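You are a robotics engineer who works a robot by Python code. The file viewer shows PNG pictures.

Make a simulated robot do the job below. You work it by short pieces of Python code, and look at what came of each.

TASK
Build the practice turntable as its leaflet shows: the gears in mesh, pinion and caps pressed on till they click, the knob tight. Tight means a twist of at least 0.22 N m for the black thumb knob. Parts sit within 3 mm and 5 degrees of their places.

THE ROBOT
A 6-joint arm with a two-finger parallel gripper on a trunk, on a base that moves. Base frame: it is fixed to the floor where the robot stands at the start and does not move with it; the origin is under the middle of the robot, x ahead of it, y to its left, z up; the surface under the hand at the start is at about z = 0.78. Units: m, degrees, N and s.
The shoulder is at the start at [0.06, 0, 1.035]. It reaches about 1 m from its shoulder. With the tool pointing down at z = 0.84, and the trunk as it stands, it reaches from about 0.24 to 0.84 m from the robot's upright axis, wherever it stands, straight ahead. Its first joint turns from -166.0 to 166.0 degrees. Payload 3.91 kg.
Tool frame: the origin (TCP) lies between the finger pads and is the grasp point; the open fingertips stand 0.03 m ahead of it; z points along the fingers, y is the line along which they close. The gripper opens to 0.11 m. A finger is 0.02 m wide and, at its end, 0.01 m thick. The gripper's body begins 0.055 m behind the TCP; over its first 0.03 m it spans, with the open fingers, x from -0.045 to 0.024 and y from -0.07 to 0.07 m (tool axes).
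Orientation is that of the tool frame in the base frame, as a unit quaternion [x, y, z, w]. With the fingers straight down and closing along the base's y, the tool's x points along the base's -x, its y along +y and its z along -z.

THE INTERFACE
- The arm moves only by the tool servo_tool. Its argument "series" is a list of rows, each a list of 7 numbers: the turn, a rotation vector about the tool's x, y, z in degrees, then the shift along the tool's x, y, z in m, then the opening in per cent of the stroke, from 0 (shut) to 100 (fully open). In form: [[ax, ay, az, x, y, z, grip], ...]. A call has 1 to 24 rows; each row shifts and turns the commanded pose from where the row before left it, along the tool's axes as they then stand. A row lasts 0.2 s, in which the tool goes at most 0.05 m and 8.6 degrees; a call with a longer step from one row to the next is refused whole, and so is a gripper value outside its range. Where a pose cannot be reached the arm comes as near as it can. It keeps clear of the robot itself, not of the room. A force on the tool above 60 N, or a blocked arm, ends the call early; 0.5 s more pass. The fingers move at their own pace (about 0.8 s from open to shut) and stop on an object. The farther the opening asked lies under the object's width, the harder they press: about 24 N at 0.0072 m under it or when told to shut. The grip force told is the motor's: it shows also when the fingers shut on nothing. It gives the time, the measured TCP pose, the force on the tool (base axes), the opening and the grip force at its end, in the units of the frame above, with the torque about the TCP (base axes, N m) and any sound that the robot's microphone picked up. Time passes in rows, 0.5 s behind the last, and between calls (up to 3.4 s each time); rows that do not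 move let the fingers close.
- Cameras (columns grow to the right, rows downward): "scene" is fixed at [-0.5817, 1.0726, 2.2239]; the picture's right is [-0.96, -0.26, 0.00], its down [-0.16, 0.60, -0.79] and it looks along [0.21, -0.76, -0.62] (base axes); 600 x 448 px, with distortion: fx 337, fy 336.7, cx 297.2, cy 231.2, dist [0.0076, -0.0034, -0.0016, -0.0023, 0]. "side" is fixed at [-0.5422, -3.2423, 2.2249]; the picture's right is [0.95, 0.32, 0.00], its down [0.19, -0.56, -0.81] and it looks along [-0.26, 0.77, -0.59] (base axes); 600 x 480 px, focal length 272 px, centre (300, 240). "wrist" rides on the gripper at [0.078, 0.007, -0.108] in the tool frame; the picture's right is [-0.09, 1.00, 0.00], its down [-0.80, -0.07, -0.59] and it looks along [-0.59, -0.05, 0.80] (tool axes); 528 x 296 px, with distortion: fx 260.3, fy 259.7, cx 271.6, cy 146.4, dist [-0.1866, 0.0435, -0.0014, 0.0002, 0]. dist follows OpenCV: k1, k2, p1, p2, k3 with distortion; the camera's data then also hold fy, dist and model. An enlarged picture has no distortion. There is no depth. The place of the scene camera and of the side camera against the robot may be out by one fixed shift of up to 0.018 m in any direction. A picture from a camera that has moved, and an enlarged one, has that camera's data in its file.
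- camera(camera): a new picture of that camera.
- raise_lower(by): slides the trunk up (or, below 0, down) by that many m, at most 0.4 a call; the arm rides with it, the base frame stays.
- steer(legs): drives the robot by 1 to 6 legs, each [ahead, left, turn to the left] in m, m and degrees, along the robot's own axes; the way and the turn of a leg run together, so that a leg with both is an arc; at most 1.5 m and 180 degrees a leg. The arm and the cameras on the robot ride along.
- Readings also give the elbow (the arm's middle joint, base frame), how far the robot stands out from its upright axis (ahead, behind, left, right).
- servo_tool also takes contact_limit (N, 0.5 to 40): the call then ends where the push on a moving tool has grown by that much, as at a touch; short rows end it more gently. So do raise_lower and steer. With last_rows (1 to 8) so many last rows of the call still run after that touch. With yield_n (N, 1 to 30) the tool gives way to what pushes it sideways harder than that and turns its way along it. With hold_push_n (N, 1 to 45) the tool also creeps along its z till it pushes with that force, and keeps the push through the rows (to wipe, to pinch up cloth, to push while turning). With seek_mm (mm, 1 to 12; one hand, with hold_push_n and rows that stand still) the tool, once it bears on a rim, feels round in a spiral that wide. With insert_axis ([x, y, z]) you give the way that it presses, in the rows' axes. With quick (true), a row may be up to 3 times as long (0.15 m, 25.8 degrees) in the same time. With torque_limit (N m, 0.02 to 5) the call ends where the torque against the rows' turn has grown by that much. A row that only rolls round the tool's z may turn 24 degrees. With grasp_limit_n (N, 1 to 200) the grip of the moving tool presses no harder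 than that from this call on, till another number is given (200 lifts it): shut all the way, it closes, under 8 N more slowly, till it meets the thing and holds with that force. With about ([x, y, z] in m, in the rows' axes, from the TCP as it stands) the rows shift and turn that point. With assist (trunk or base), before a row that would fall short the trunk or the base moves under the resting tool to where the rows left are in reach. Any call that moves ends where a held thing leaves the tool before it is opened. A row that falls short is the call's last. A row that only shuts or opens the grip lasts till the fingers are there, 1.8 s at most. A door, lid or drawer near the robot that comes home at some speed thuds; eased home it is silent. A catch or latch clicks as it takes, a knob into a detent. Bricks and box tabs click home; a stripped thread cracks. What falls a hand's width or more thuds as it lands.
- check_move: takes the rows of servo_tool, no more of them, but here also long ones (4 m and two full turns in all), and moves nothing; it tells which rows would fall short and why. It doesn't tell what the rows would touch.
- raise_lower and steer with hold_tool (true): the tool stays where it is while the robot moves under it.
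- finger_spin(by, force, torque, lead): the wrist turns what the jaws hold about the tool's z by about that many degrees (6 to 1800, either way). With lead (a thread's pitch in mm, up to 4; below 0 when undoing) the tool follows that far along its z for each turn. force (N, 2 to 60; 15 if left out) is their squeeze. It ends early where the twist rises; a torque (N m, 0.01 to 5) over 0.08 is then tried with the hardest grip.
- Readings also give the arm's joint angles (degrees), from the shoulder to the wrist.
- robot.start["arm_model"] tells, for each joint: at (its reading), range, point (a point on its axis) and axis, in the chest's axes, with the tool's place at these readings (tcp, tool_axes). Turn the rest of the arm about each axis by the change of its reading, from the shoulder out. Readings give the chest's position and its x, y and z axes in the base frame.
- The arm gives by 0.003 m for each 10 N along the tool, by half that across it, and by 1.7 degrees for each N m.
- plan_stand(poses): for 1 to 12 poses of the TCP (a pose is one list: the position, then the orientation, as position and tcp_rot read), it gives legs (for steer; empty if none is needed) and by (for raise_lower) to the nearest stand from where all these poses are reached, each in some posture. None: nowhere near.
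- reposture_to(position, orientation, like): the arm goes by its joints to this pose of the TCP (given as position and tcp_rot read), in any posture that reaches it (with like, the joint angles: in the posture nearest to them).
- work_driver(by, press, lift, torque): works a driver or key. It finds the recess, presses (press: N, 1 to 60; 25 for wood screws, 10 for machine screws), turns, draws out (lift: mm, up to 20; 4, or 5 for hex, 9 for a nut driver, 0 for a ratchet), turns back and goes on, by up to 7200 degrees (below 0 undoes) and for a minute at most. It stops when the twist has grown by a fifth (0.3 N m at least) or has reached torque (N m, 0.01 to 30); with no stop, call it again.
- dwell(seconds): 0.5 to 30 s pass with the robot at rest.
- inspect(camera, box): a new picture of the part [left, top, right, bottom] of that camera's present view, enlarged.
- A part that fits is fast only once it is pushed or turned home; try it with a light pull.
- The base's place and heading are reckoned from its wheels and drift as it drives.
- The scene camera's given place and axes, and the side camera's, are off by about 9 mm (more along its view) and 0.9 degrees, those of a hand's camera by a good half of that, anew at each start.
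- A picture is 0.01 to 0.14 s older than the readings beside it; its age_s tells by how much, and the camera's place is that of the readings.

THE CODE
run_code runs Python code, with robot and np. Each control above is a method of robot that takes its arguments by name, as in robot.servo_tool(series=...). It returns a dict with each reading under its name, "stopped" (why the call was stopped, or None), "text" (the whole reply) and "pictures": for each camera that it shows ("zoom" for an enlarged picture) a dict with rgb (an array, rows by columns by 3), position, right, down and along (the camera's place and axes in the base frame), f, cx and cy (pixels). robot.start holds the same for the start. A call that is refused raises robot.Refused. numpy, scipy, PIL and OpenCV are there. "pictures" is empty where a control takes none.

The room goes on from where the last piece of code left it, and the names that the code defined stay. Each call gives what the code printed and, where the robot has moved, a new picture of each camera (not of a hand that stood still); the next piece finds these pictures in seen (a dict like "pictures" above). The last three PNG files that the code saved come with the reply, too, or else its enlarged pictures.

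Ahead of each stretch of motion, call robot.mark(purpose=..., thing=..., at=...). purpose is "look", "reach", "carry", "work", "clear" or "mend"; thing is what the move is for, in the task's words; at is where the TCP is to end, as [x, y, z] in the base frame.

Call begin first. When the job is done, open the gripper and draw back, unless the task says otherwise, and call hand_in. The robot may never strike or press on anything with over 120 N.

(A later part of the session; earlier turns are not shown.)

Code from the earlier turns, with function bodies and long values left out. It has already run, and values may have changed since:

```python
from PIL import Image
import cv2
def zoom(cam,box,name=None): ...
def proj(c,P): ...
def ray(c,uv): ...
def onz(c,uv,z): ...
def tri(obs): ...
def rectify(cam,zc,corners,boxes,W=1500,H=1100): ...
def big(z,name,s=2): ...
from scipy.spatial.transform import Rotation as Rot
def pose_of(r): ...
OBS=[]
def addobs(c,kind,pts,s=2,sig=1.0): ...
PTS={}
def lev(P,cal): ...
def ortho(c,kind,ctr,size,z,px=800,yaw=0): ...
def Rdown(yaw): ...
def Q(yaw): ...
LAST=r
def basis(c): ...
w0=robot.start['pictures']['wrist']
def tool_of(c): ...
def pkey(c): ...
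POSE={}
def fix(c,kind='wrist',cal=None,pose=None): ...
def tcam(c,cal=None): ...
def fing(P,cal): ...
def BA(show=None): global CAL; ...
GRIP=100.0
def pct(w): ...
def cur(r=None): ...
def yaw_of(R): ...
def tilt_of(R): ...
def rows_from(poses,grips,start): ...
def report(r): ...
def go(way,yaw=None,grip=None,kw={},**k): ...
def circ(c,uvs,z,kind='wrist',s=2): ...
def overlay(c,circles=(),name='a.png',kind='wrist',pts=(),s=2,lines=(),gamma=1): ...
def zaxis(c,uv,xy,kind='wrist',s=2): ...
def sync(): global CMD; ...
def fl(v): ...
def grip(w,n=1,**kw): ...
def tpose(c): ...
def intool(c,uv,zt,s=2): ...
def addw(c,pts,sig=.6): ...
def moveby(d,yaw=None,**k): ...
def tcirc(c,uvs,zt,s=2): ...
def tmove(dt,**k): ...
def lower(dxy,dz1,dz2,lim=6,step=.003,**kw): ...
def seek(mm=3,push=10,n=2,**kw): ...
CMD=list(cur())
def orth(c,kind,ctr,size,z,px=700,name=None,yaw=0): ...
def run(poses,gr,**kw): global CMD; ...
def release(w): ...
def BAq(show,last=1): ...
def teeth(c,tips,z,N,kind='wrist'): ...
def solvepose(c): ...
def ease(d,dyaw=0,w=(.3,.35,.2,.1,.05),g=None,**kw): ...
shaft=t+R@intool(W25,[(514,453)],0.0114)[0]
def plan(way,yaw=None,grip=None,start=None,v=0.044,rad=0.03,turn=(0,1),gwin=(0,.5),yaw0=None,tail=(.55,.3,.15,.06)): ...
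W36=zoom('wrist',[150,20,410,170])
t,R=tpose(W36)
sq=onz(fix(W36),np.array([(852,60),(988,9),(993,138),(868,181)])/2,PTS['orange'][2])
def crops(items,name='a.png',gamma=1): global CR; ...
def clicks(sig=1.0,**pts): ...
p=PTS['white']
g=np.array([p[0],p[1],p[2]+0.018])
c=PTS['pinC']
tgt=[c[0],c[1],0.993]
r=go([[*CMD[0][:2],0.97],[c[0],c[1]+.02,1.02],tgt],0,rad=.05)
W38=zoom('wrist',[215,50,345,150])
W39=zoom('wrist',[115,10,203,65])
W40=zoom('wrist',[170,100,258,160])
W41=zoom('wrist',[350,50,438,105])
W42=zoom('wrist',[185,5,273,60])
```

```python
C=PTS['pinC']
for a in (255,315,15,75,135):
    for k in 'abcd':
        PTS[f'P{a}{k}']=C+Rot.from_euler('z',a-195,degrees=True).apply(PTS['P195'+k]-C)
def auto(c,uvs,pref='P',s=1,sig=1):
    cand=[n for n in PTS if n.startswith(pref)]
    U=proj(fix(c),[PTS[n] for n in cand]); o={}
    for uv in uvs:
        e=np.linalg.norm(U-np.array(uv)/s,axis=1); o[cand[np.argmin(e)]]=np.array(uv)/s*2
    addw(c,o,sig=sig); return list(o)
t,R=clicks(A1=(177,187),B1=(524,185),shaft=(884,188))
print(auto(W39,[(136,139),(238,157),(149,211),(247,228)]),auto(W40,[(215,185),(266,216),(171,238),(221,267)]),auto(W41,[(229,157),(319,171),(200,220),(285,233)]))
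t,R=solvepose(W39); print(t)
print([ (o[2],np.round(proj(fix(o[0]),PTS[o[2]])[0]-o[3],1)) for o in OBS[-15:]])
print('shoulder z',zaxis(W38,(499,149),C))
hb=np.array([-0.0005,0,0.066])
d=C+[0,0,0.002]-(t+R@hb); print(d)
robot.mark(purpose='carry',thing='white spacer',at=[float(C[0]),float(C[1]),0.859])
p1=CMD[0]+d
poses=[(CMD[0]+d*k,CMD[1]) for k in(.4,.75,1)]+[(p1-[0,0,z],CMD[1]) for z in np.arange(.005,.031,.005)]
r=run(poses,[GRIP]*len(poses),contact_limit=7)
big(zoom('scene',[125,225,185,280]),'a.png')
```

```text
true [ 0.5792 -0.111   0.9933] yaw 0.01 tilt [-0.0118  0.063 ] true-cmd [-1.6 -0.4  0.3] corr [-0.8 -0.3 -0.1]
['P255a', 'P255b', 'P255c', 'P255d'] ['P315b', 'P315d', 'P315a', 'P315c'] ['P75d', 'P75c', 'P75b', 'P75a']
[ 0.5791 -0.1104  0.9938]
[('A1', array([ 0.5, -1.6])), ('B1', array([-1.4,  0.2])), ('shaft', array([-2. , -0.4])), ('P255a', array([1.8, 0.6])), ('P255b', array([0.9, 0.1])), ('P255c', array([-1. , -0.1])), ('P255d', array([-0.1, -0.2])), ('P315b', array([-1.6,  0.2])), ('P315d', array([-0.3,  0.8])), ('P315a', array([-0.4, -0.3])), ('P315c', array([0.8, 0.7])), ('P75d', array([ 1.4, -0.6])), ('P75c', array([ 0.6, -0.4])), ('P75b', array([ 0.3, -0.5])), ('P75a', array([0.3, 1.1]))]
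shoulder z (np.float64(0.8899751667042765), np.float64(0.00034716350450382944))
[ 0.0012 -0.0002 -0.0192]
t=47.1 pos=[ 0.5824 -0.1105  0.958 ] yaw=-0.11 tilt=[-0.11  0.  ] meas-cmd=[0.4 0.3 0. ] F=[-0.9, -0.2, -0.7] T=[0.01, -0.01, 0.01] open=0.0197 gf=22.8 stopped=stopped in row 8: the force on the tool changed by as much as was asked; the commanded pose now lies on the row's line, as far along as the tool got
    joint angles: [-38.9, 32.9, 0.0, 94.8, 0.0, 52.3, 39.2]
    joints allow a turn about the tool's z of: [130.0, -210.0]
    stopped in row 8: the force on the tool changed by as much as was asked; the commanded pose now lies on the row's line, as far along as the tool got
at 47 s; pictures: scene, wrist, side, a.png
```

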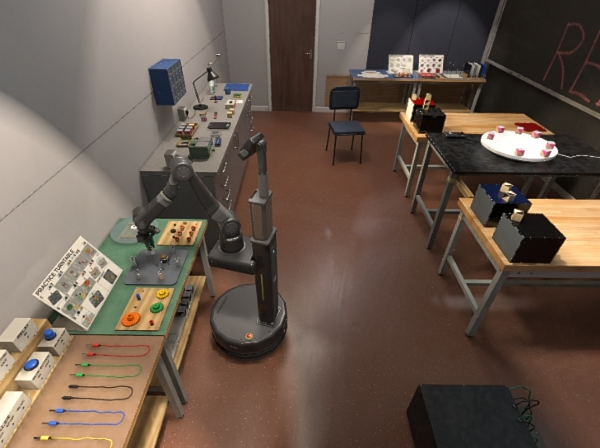

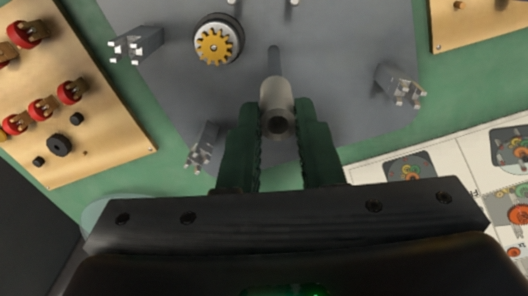

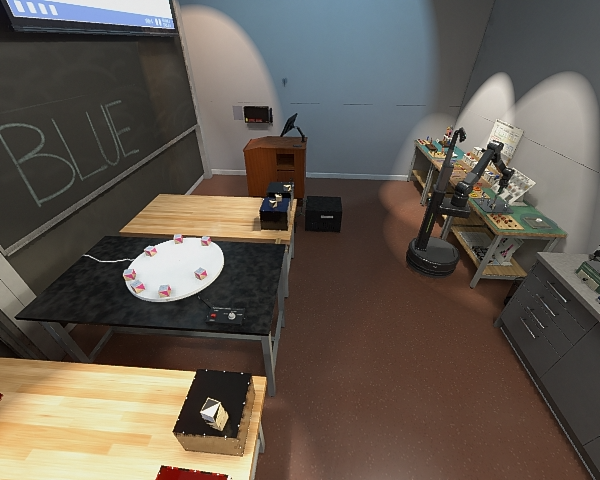

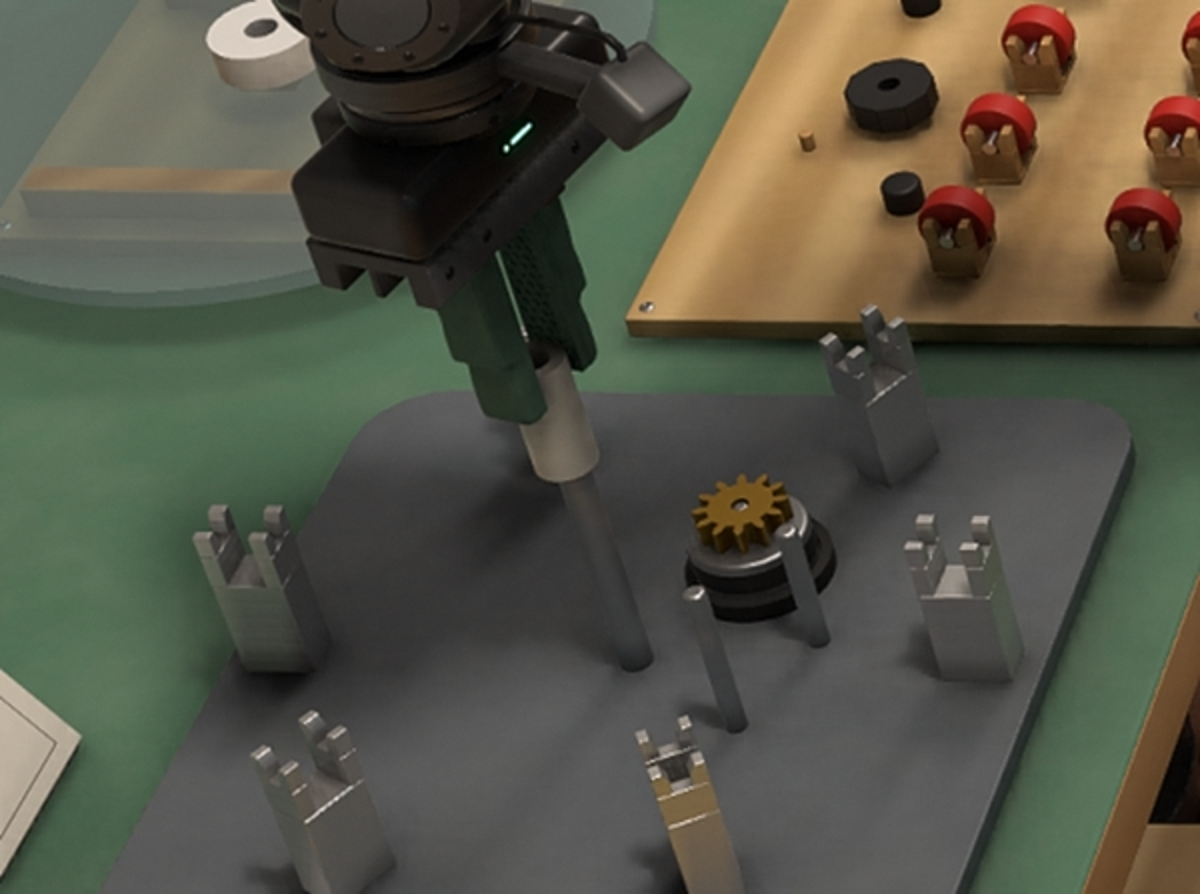

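```python
W43=zoom('wrist',[215,40,345,150]); big(W43,'b.png')
crops(['A1','shaft','P255c','P75a'])
```

```text
at 47 s; pictures: b.png, a.png
```

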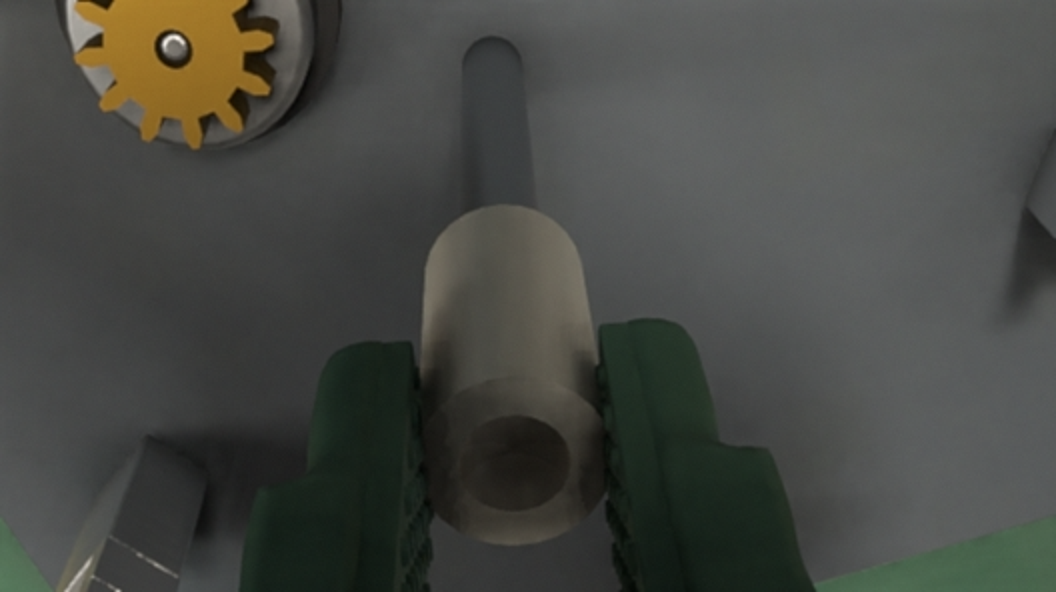

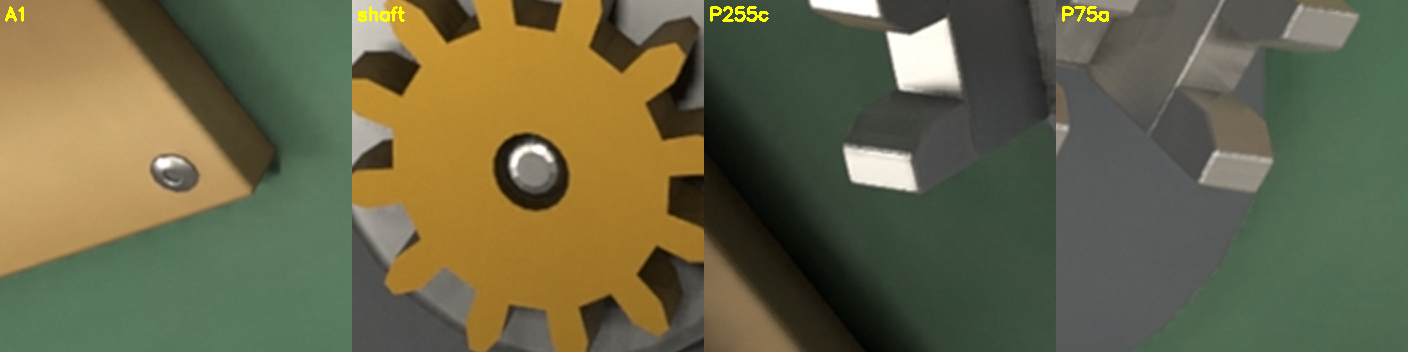

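```python
t,R=clicks(A1=(174,173),shaft=(531,172),P255c=(882,170),P75a=(1235,173))
print('top',tcirc(W43,[(461,463),(570,463),(515,416),(515,510)],0.0186)[:2])
print('need',(C-(t+R@hb))*1e3)
```

```text
true [ 0.581  -0.1107  0.9585] yaw -0.02 tilt [0.0145 0.1021] true-cmd [-1.   0.   0.5] corr [ 0.3 -0.3  0.1]
top (array([-0.44,  0.14]), np.float64(6.01))
need [-0.7227  0.0158 14.1277]
at 47 s; pictures: none, as the robot has not moved
```

```python
robot.mark(purpose='work',thing='white spacer',at=[float(C[0]),float(C[1]),0.859])
r=seek(2,7)
big(zoom('scene',[125,225,185,280]),'a.png',1)
```

```text
t=59.5 pos=[ 0.5807 -0.1114  0.8886] yaw=-0.11 tilt=[-0.23  0.  ] meas-cmd=[0.  0.  0.7] F=[-3.8, 0.1, 2.3] T=[0.01, 0.04, 0.01] open=0.0197 gf=22.7 stopped=None
    mean force: [-3.04, -0.14, 0.99]
    joint angles: [-38.9, 40.4, 0.0, 97.5, 0.1, 42.2, 39.1]
    joints allow a turn about the tool's z of: [130.0, -210.0]
at 60 s; pictures: scene, wrist, side, a.png
```

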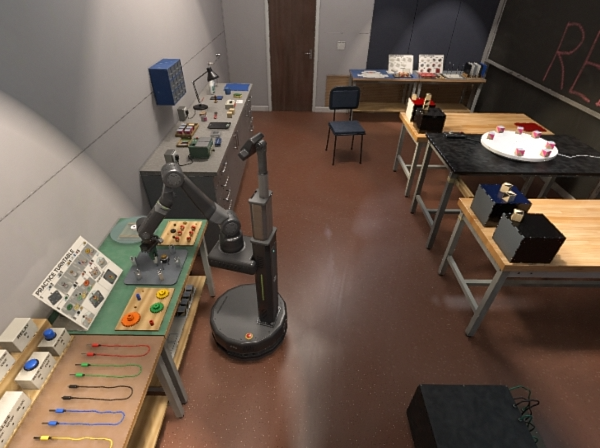

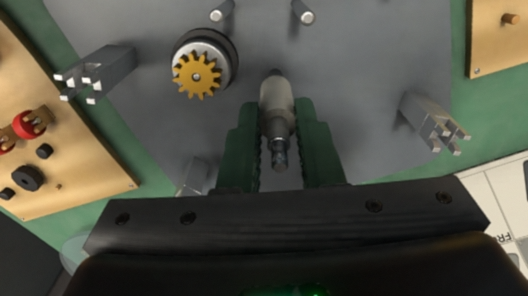

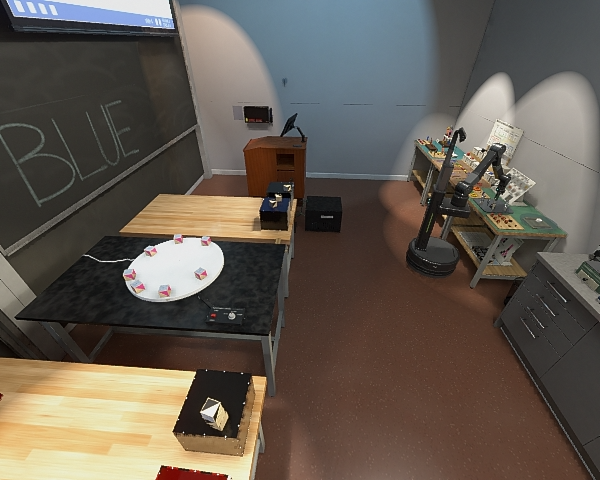

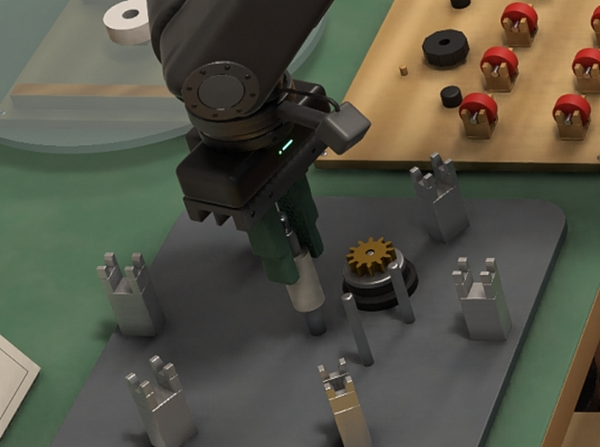

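```python
crops(['pinY','pinG','pinC','shaft','A1','P255c','P75a','B1'],gamma=.8)
CR1=CR
p0_=CMD[0]+[-0.0006,0,0]
poses=[(p0_-[0,0,z],CMD[1]) for z in [.005,.010,.015,.020,.025,.028,.030,.032,.034]]
r=run(poses,[GRIP]*len(poses),contact_limit=6)
big(zoom('scene',[125,225,185,280]),'b.png',1)
```

```text
t=61.9 pos=[ 0.5804 -0.1109  0.8608] yaw=-0.11 tilt=[-0.23 -0.11] meas-cmd=[0.3 0.5 0. ] F=[-1.5, -2.7, 0.8] T=[-0.06, 0.0, 0.0] open=0.0197 gf=22.9 stopped=stopped in row 9: the force on the tool changed by as much as was asked; the commanded pose now lies on the row's line, as far along as the tool got
    joint angles: [-39.1, 43.9, 0.0, 98.0, -0.1, 38.2, 39.4]
    joints allow a turn about the tool's z of: [130.0, -210.0]
    stopped in row 9: the force on the tool changed by as much as was asked; the commanded pose now lies on the row's line, as far along as the tool got
at 62 s; pictures: scene, wrist, side, a.png, b.png
```

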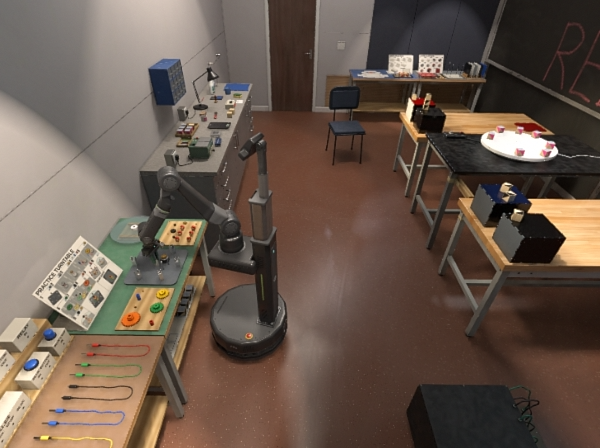

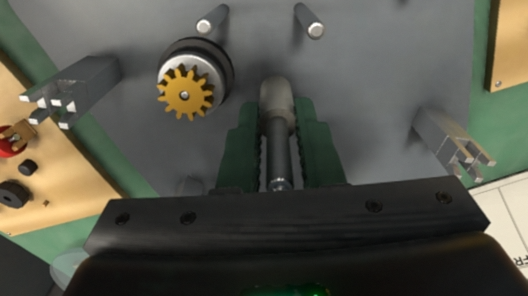

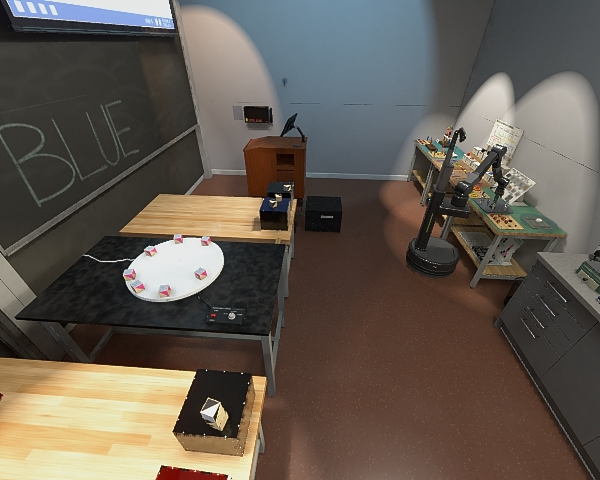

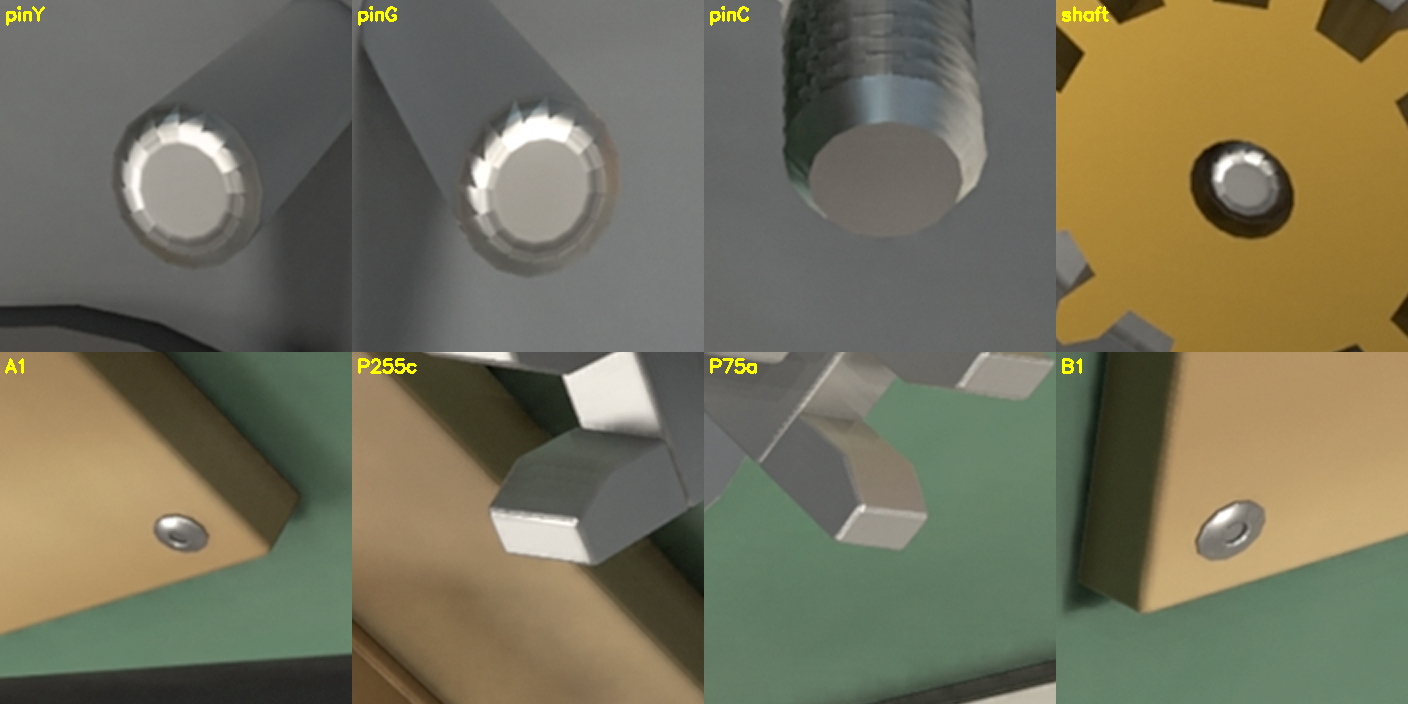

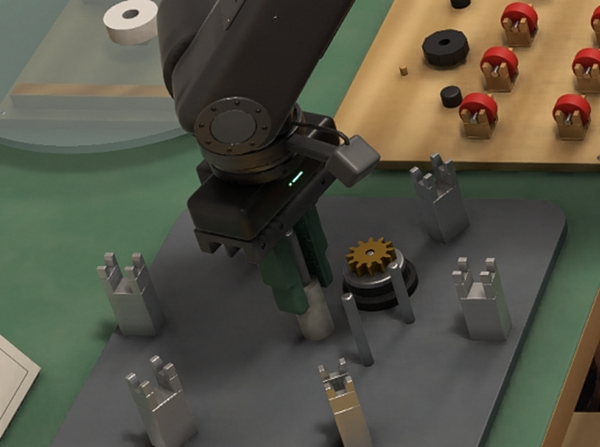

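```python
CR=CR1
_=clicks(pinY=(184,186),pinG=(540,190),pinC=(886,180),shaft=(1245,183),A1=(180,533),P255c=(541,538),P75a=(882,529),B1=(1231,531))
def rep_short(r):
    p,R=cur(r)
    ex=[l for l in r['text'].split('\n') if l.split(':')[0] in('heard','mean force','the tool went since the first touch') or 'short' in l]
    print(f"t={r['time_s']} pos={p} yaw={yaw_of(R):.1f} tilt={np.round(tilt_of(R),2)} m-c={np.round((p-CMD[0])*1e3,1)} F={r['force']} T={r['wrist_torque']} open={r['opening']} gf={r['grip_force']} q6={r['joint angles'][-1]} stop={r['stopped']}",ex)
report=rep_short
BAq(['pinC','pinY','pinG','shaft','blue'])
robot.mark(purpose='clear',thing='white spacer',at=[0.58,-0.111,0.95])
r=grip(0.030)
p=PTS['blue']; tgt=[p[0],p[1],0.868]
robot.mark(purpose='reach',thing='blue spacer',at=fl(tgt))
r=go([[*CMD[0][:2],0.975],[p[0],p[1]-.02,0.935],tgt],-8,turn=(.3,.9),rad=.03)
W44=zoom('wrist',[215,60,345,150]); big(W44,'b.png',1)
crops(['blue','yellow','B1','orange'])
```

```text
true [ 0.5798 -0.1107  0.889 ] yaw -0.02 tilt [-0.0099  0.0071] true-cmd [-0.3  0.7 28.2] corr [-0.5 -0.4  0.3]
wrist mount (tool mm) [-0.0473 -4.8494  1.656 ] [0.0343 0.3193 0.354 ] sd [0.3107 0.4976 0.8349] [0.0939 0.0854 0.0874] cost 34.6
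blue [0.5257 0.1406 0.8259] sd [0.8 0.6 1.3] sc0.9 si0.5 wr0.2 wr0.3 wr0.3
pinC [ 0.5808 -0.1106  0.9066] sd [0.4 0.4 0.9] sc0.7 sc0.6 si0.9 wr0.7 wr0.4 wr0.1 wr0.4 wr0.2 wr0.1 wr0.3 wr0.2 wr0.1
pinG [ 0.5264 -0.0908  0.8588] sd [0.4 0.4 1.1] sc0.7 sc0.4 si0.8 wr0.0 wr0.2
pinY [ 0.5221 -0.1385  0.8479] sd [0.3 0.4 1. ] sc0.2 sc0.3 si0.3 wr0.0 wr0.2 wr0.9 wr0.2 wr0.1 wr0.5 wr0.6 wr0.1
shaft [ 0.563  -0.1644  0.8259] sd [0.6 0.6 1.9] wr0.5 wr0.4 wr0.1

t=62.7 pos=[ 0.5811 -0.1115  0.8592] yaw=-0.1 tilt=[-0.34  0.34] m-c=[ 1.  -0.1 -1.6] F=[-0.2, -0.3, 0.0] T=[-0.03, 0.0, -0.02] open=0.0292 gf=0.0 q6=38.6 stop=None ['mean force: [-0.5, -1.34, 0.38]']
t=66.0 pos=[0.5261 0.1412 0.8659] yaw=-7.9 tilt=[-0.01 -0.11] m-c=[ 0.4  0.6 -2.1] F=[0.2, 0.2, 0.8] T=[0.0, 0.0, 0.03] open=0.0292 gf=0.0 q6=69.8 stop=None []
yellow out of view
orange out of view
at 66 s; pictures: scene, wrist, side, b.png, a.png
```

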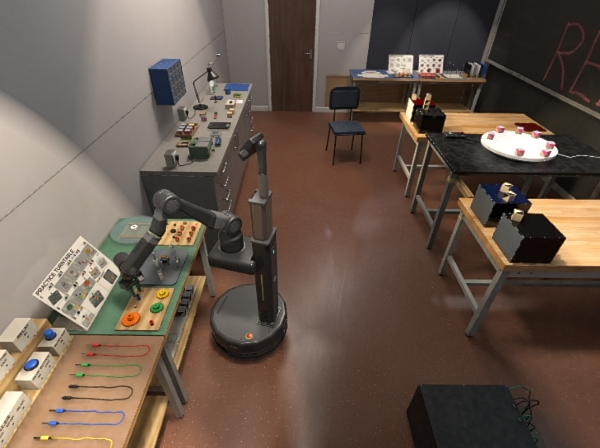

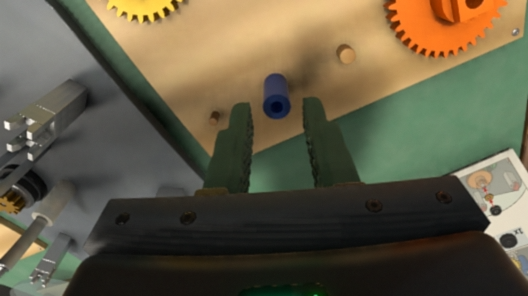

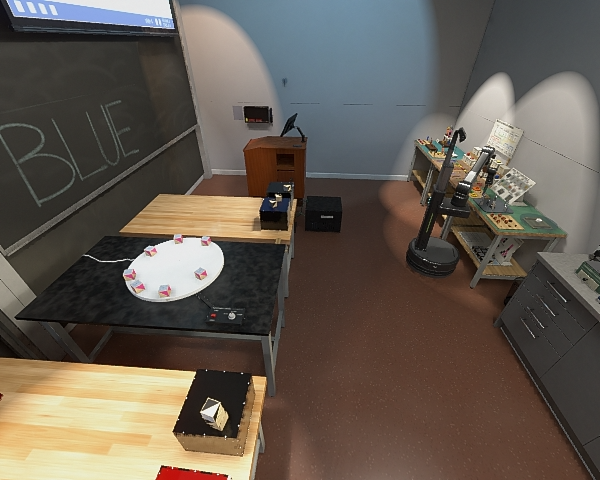

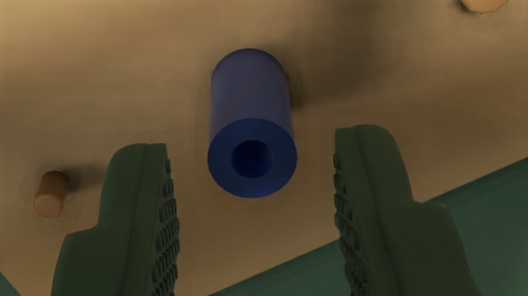

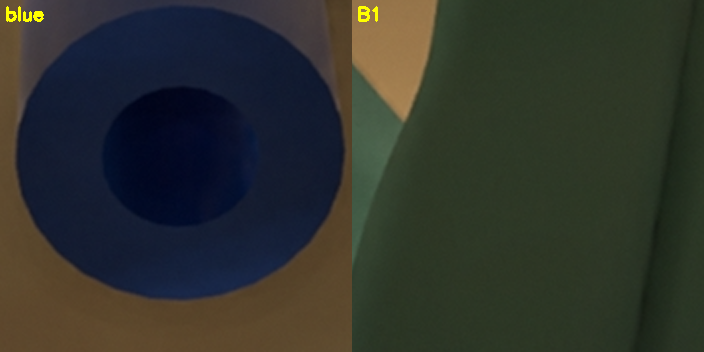

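```python
t,R=clicks(blue=(181,156))
def aim(target_tcp,t,k=.5):
    "shift of the commanded pose; only part of the present tracking error is taken as lasting"
    e=t-CMD[0]
    return np.array(target_tcp)-k*e-CMD[0]
p=PTS['blue']; g=np.array([p[0],p[1],p[2]+0.018])
robot.mark(purpose='reach',thing='blue spacer',at=fl(g))
r=ease(aim(g,t))
r=grip(0.008)
W45=zoom('wrist',[215,60,345,160]); tg=tool_of(W45)[0]
assert 0.014<r['opening']<0.020
c=PTS['pinG']; tgt=[c[0],c[1],c[2]+0.055+0.016]
robot.mark(purpose='carry',thing='blue spacer',at=fl(tgt))
r=go([[*CMD[0][:2],0.945],[c[0],c[1]+.01,0.965],tgt],-8,rad=.04)
W46=zoom('wrist',[215,50,345,150]); big(W46,'b.png'); crops(['pinC','pinY','pinG','shaft']); print(tg)
```

```text
true [0.5254 0.1406 0.8659] yaw -7.97 tilt [ 0.0204 -0.0035] true-cmd [-0.2  0.  -2.1] corr [ 0.9 -0.4  0.5]
t=67.1 pos=[0.5246 0.1419 0.8432] yaw=-7.9 tilt=[-0.01 -0.11] m-c=[-1.2  1.3 -1.7] F=[-0.3, 0.3, 0.9] T=[0.02, 0.02, -0.02] open=0.0292 gf=0.0 q6=69.9 stop=None []
t=67.9 pos=[0.5244 0.1401 0.8426] yaw=-8.0 tilt=[-0.21  0.24] m-c=[-1.4 -0.5 -2.3] F=[-0.3, -0.3, 0.3] T=[-0.04, 0.03, 0.01] open=0.0159 gf=20.6 q6=69.5 stop=None ['mean force: [-0.25, -0.2, -0.18]']
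t=70.6 pos=[ 0.5272 -0.0911  0.9276] yaw=-8.0 tilt=[0. 0.] m-c=[ 0.8 -0.3 -2.2] F=[0.4, 0.4, -0.3] T=[-0.02, -0.02, 0.0] open=0.0159 gf=20.7 q6=53.8 stop=None []
[0.5244 0.1407 0.8442]
at 71 s; pictures: scene, wrist, side, b.png, a.png
```

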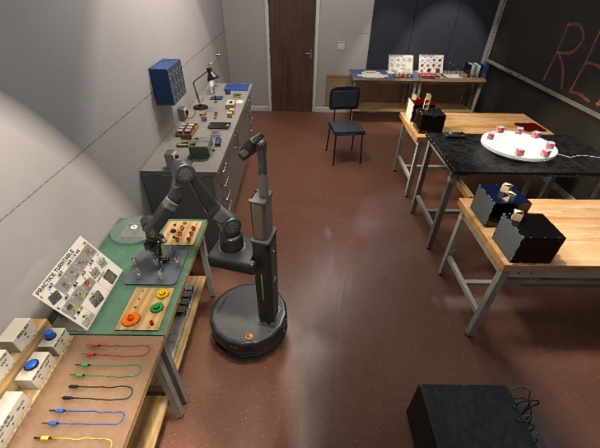

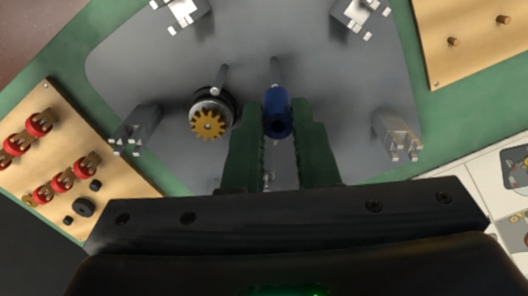

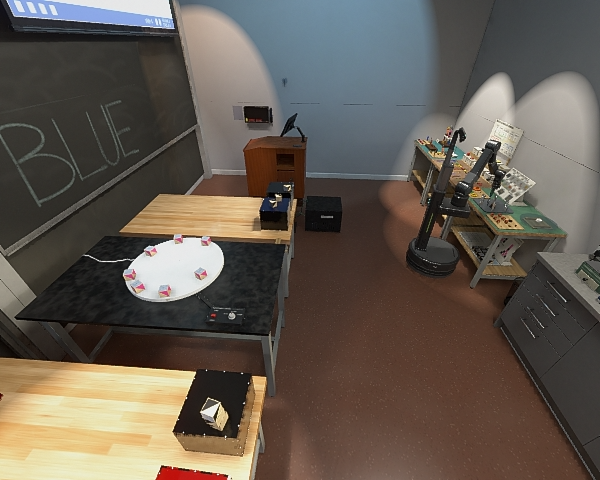

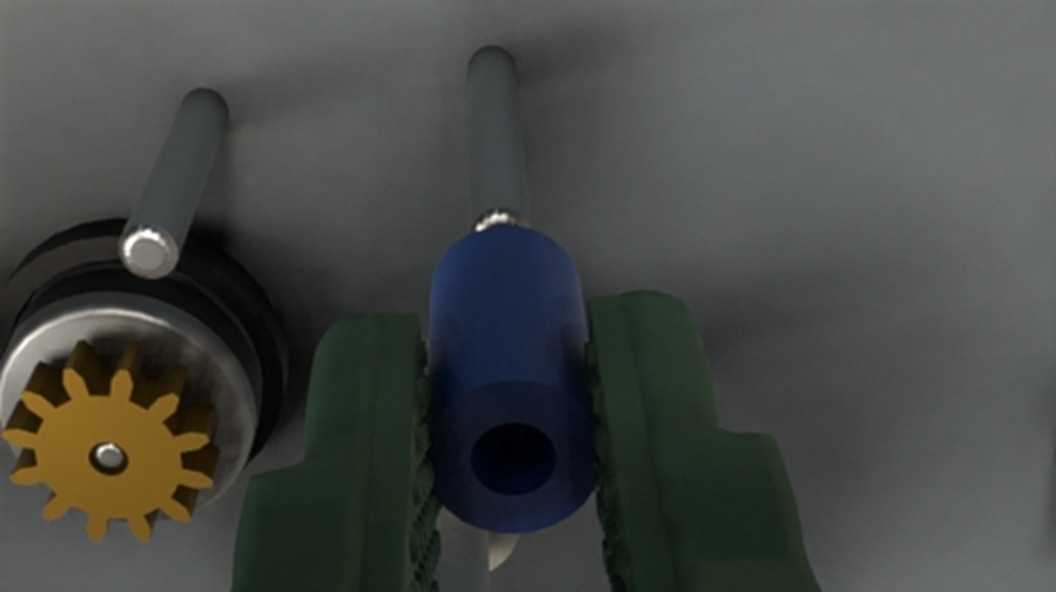

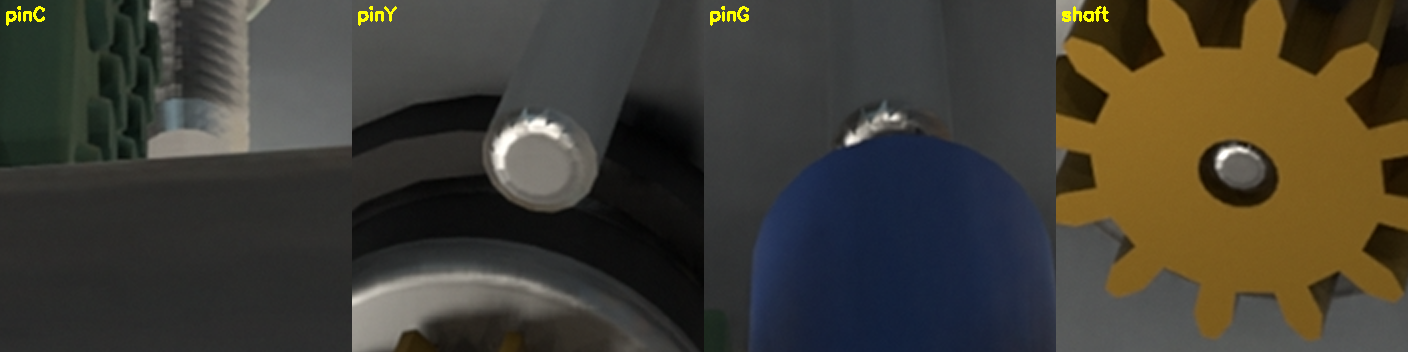

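```python
t,R=clicks(pinY=(536,165),shaft=(1239,166))
ztop=0.0178
ct=tcirc(W46,[(471,459),(556,459),(513,423),(513,495)],ztop)[:2]; cb=tcirc(W46,[(431,290),(455,245),(505,224),(552,241),(579,281)],ztop+.037)[:2]; print(ct,cb)
hb=np.array([*(ct[0]*.5+cb[0]*.5)/1e3,ztop+.037])
G=PTS['pinG']; print('need',(G-(t+R@hb))*1e3)
def over(P,hb,t,R,gap=.0015,k=.6):
    d=aim(P+[0,0,gap]-R@hb,t,k); d[2]=(P+[0,0,gap]-R@hb-t)[2]; return d
d=over(G,hb,t,R); print(d*1e3)
robot.mark(purpose='carry',thing='blue spacer',at=[float(G[0]),float(G[1]),0.848])
r=ease(d,w=(.35,.35,.2,.1))
r=seek(2.5,10)
big(zoom('scene',[125,235,185,280]),'a.png',1)
```

```text
true [ 0.5259 -0.0903  0.9282] yaw -7.93 tilt [0.0311 0.0478] true-cmd [-0.5  0.5 -1.6] corr [ 0.4 -0.5  0.5]
(array([-0.98,  0.01]), np.float64(4.2)) (array([-1.17,  0.04]), np.float64(8.85))
need [ -0.556   -0.4023 -14.6251]
[ -0.7728  -0.2102 -13.1251]
t=71.6 pos=[ 0.5267 -0.0888  0.9149] yaw=-8.0 tilt=[0. 0.] m-c=[ 1.   2.2 -1.8] F=[0.0, 0.2, 0.2] T=[-0.01, -0.01, 0.03] open=0.0159 gf=20.8 q6=54.2 stop=None []
t=81.4 pos=[ 0.5265 -0.0916  0.8478] yaw=-7.9 tilt=[-0.33  0.14] m-c=[0. 0. 1.] F=[-1.0, -0.3, 3.4] T=[0.03, 0.02, 0.04] open=0.0159 gf=21.3 q6=53.2 stop=stopped in row 2: it sank and bears again, or is held from two sides; the commanded pose is now the measured one ['mean force: [0.18, -0.01, 4.13]', 'the tool went since the first touch: [0.0008, -0.0017, -0.067]']
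at 81 s; pictures: scene, wrist, side, a.png
```

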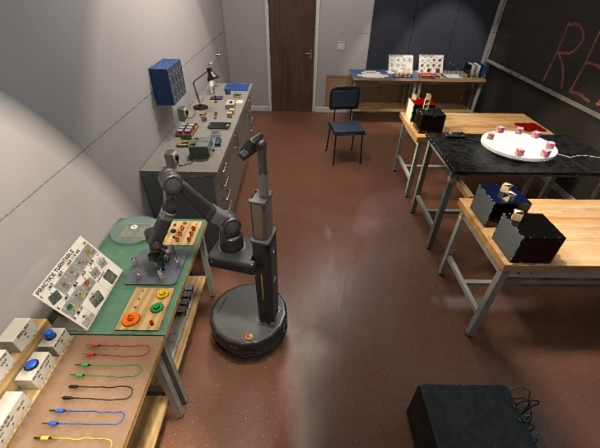

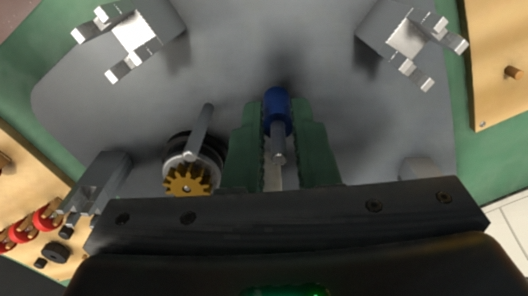

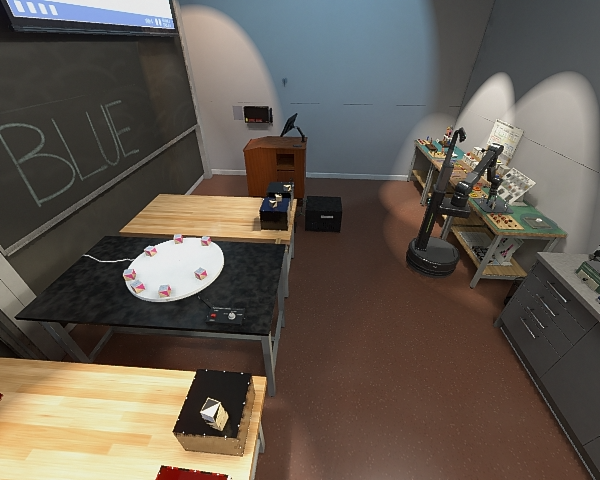

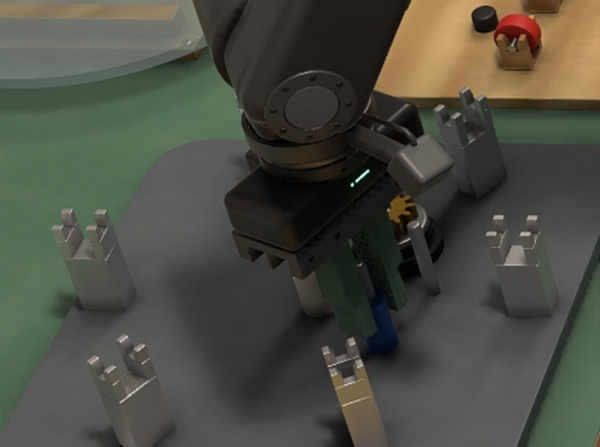

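```python
def resync():
    "after a stop that resets the command: average the two independent readings"
    global CMD
    t,R=tool_of(zoom('wrist',[0,0,528,296])); p,S=pose_of(LAST)
    CMD=[(t+p)/2,Rot.from_matrix([R,S]).mean().as_matrix()]
resync()
W47=zoom('wrist',[55,0,200,100]); W48=zoom('wrist',[345,0,490,100])
Image.fromarray(np.concatenate([W47['rgb'],W48['rgb']],1)).save('c.png')
CRb=None; crops(['pinY','pinG','shaft','B1'],'d.png'); CRb=CR
robot.mark(purpose='clear',thing='blue spacer',at=[0.526,-0.091,0.91])
r=grip(0.028)
p=PTS['red']; tgt=[p[0],p[1],0.858]
robot.mark(purpose='reach',thing='red spacer',at=fl(tgt))
r=go([[*CMD[0][:2],0.935],[p[0]+.01,p[1]-.02,0.915],tgt],5,turn=(.3,.9),rad=.03)
W49=zoom('wrist',[215,60,345,150])
crops(['red','green','B4','orange','yellow','B3'])
```

```text
t=82.3 pos=[ 0.5269 -0.0912  0.8474] yaw=-7.9 tilt=[-0.45  0.15] m-c=[1.2 0.3 0.3] F=[0.0, 0.1, 0.2] T=[-0.02, -0.01, -0.01] open=0.0281 gf=0.0 q6=53.3 stop=None ['mean force: [-0.18, -0.14, 0.82]']
t=86.2 pos=[0.3626 0.2641 0.8572] yaw=4.7 tilt=[ 0.   -0.11] m-c=[-0.2  0.3 -0.8] F=[-0.7, -0.1, 0.5] T=[-0.02, 0.0, 0.04] open=0.0281 gf=0.0 q6=75.6 stop=None []
at 86 s; pictures: scene, wrist, side, c.png, d.png, a.png
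```

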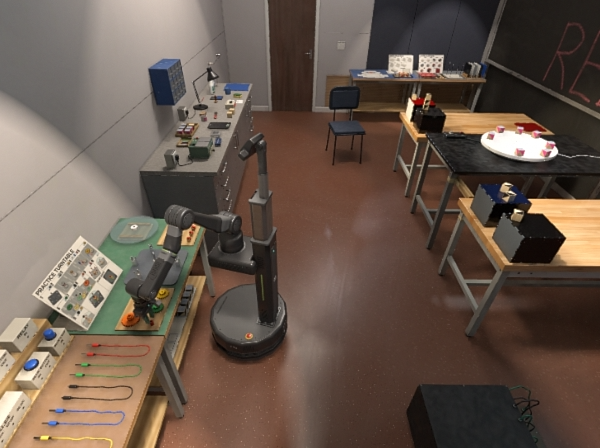

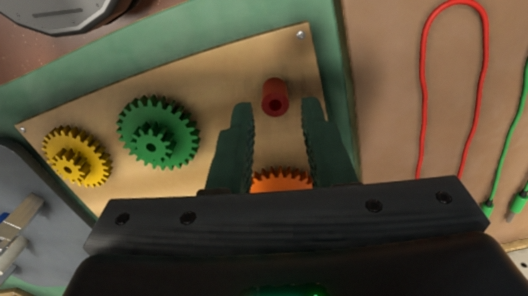

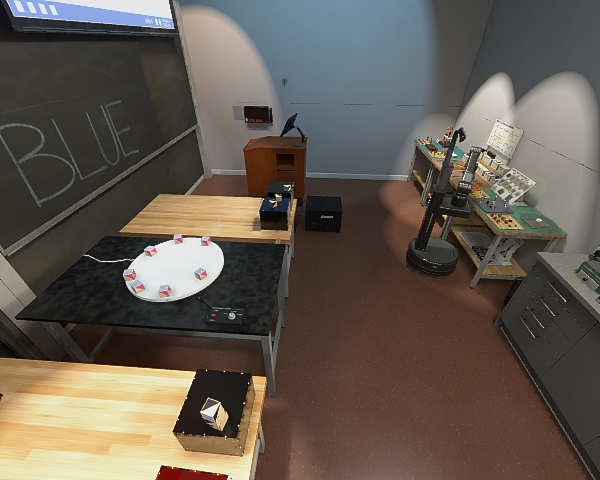

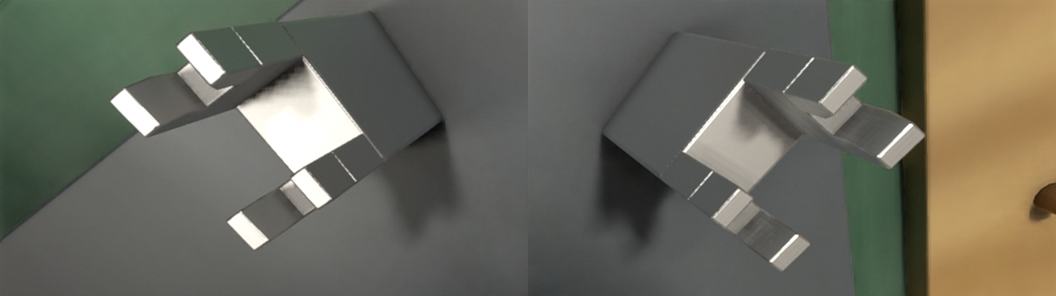

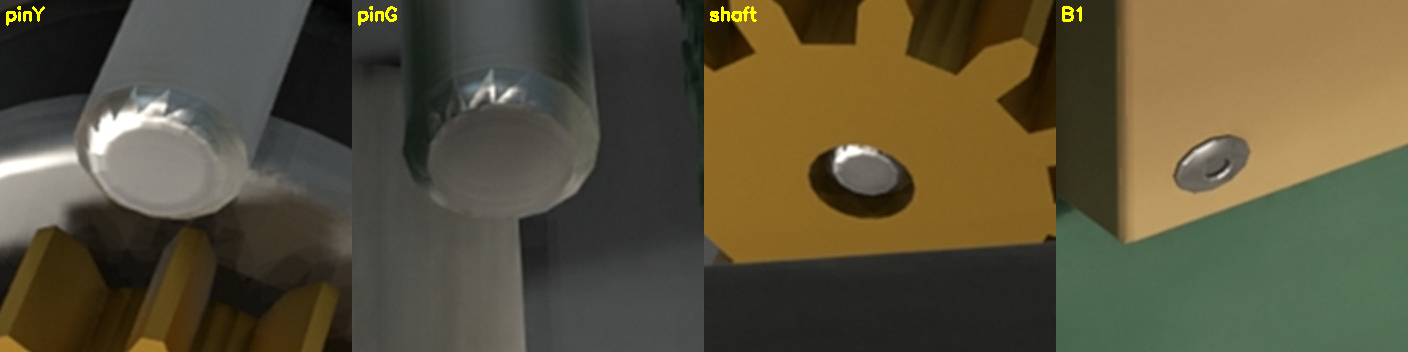

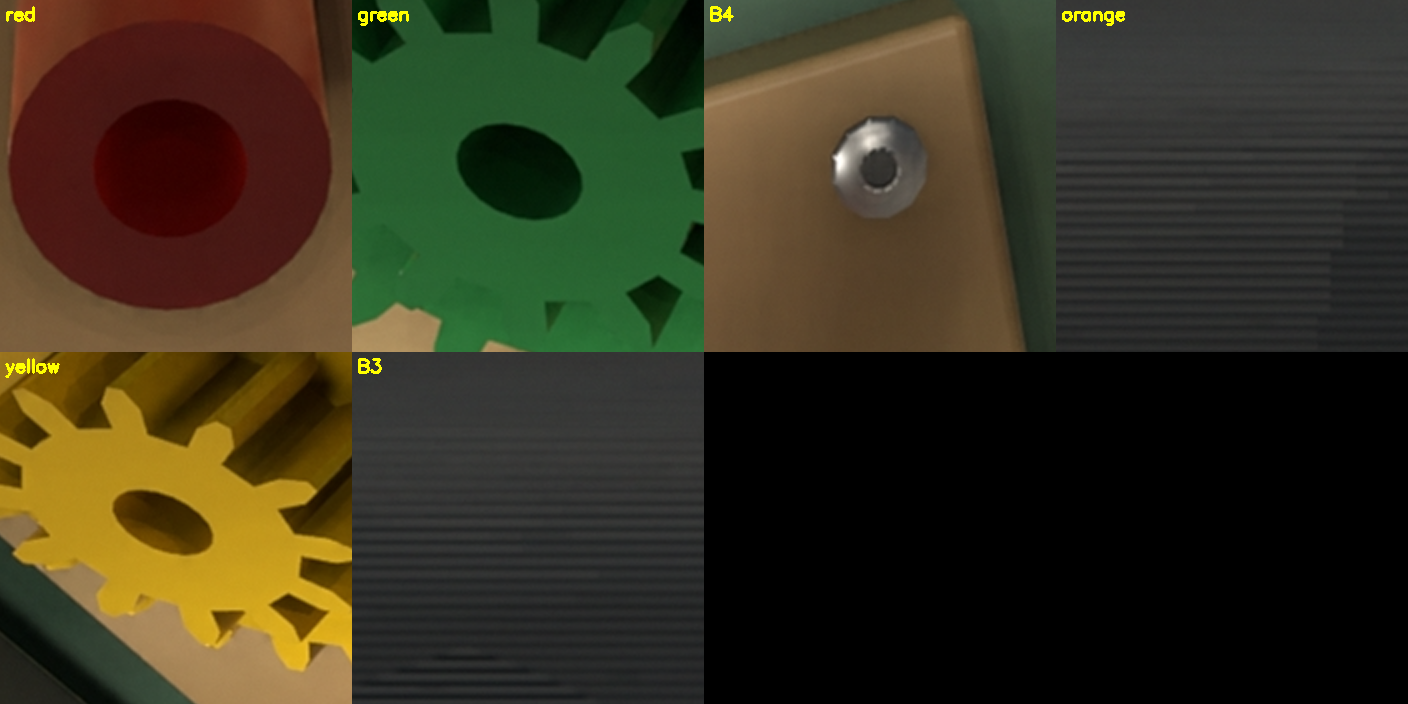

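```python
CRn=CR; CR=CRb
_=clicks(pinY=(155,164),pinG=(504,162),shaft=(866,175),B1=(1212,166))
print(auto(W47,[(202,59),(135,112),(310,189),(247,231)]),auto(W48,[(315,89),(373,145),(204,207),(263,252)]))
CR=CRn
t,R=clicks(red=(170,168),green=(519,172),B4=(879,168),yellow=(163,522))
WG=zoom('wrist',[105,88,215,178]); WY=zoom('wrist',[30,118,125,195])
BAq(['red','green','yellow','pinY','pinG','pinC','shaft'])
t,R=tpose(W49)
p=PTS['red']; g=np.array([p[0],p[1],p[2]+0.018])
robot.mark(purpose='reach',thing='red spacer',at=fl(g))
r=ease(aim(g,t))
r=grip(0.008)
W50=zoom('wrist',[215,60,345,160]); tg=(tool_of(W50)[0]+r['position'])/2
assert 0.014<r['opening']<0.020
c=PTS['pinY']; tgt=[c[0],c[1],c[2]+0.044+0.016]
robot.mark(purpose='carry',thing='red spacer',at=fl(tgt))
r=go([[*CMD[0][:2],0.925],[c[0]-.004,c[1]+.012,0.945],tgt],5,rad=.035)
W51=zoom('wrist',[215,50,345,150]); big(W51,'b.png'); crops(['pinY','pinG','shaft','P195b']); print(tg)
```

```text
true [ 0.5255 -0.0905  0.8469] yaw -7.99 tilt [-0.4566  0.2656] true-cmd [ 162.7 -354.3  -11.1] corr [0.6 0.9 0.6]
['P195a', 'P195c', 'P195b', 'P195d'] ['P135c', 'P135a', 'P135d', 'P135b']
true [0.3625 0.2648 0.8582] yaw 4.92 tilt [-0.0379 -0.1415] true-cmd [-0.3  1.   0.2] corr [ 0.7  0.4 -0.3]
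wrist mount (tool mm) [-0.1447 -5.0065  1.6745] [0.0612 0.3723 0.3315] sd [0.2916 0.486  0.8123] [0.0868 0.0775 0.073 ] cost 41.8
green [0.3987 0.1687 0.8111] sd [1.  0.9 1.5] sc0.1 si1.2 wr0.1
pinC [ 0.5806 -0.1107  0.9066] sd [0.4 0.3 0.9] sc0.8 sc0.7 si1.0 wr0.8 wr0.4 wr0.1 wr0.4 wr0.2 wr0.1 wr0.3 wr0.2 wr0.0
pinG [ 0.5263 -0.0909  0.8588] sd [0.4 0.3 0.9] sc0.8 sc0.4 si1.0 wr0.2 wr0.1 wr0.2
pinY [ 0.522  -0.1386  0.8476] sd [0.3 0.3 0.9] sc0.2 sc0.3 si0.3 wr0.1 wr0.1 wr1.0 wr0.2 wr0.2 wr0.5 wr0.5 wr0.2 wr0.5 wr0.9
red [0.3624 0.2636 0.815 ] sd [0.9 0.6 1.4] sc0.0 si0.3 wr0.0
shaft [ 0.5626 -0.1642  0.8266] sd [0.4 0.4 1. ] wr0.4 wr0.6 wr0.3 wr0.8 wr0.5
yellow [0.4236 0.0768 0.8107] sd [0.6 0.6 1.1] sc0.1 si0.4 wr0.2 wr0.3 wr0.2

t=87.5 pos=[0.3628 0.2631 0.8336] yaw=4.7 tilt=[0. 0.] m-c=[ 0.  -0.   0.8] F=[0.3, 1.0, 0.2] T=[0.0, -0.02, 0.02] open=0.0281 gf=0.0 q6=75.6 stop=None []
t=88.5 pos=[0.3631 0.263  0.8339] yaw=4.7 tilt=[ 0.   -0.11] m-c=[ 0.3 -0.1  1.1] F=[0.2, -0.2, -0.1] T=[0.0, 0.04, 0.01] open=0.0163 gf=19.2 q6=75.6 stop=None ['mean force: [0.09, 0.05, -0.1]']
t=92.7 pos=[ 0.5229 -0.1383  0.9081] yaw=4.8 tilt=[0.11 0.  ] m-c=[0.9 0.3 0.5] F=[0.3, -0.6, -0.5] T=[0.02, 0.0, 0.03] open=0.0158 gf=19.1 q6=36.8 stop=None []
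[0.3632 0.2631 0.8335]
at 93 s; pictures: scene, wrist, side, b.png, a.png
```

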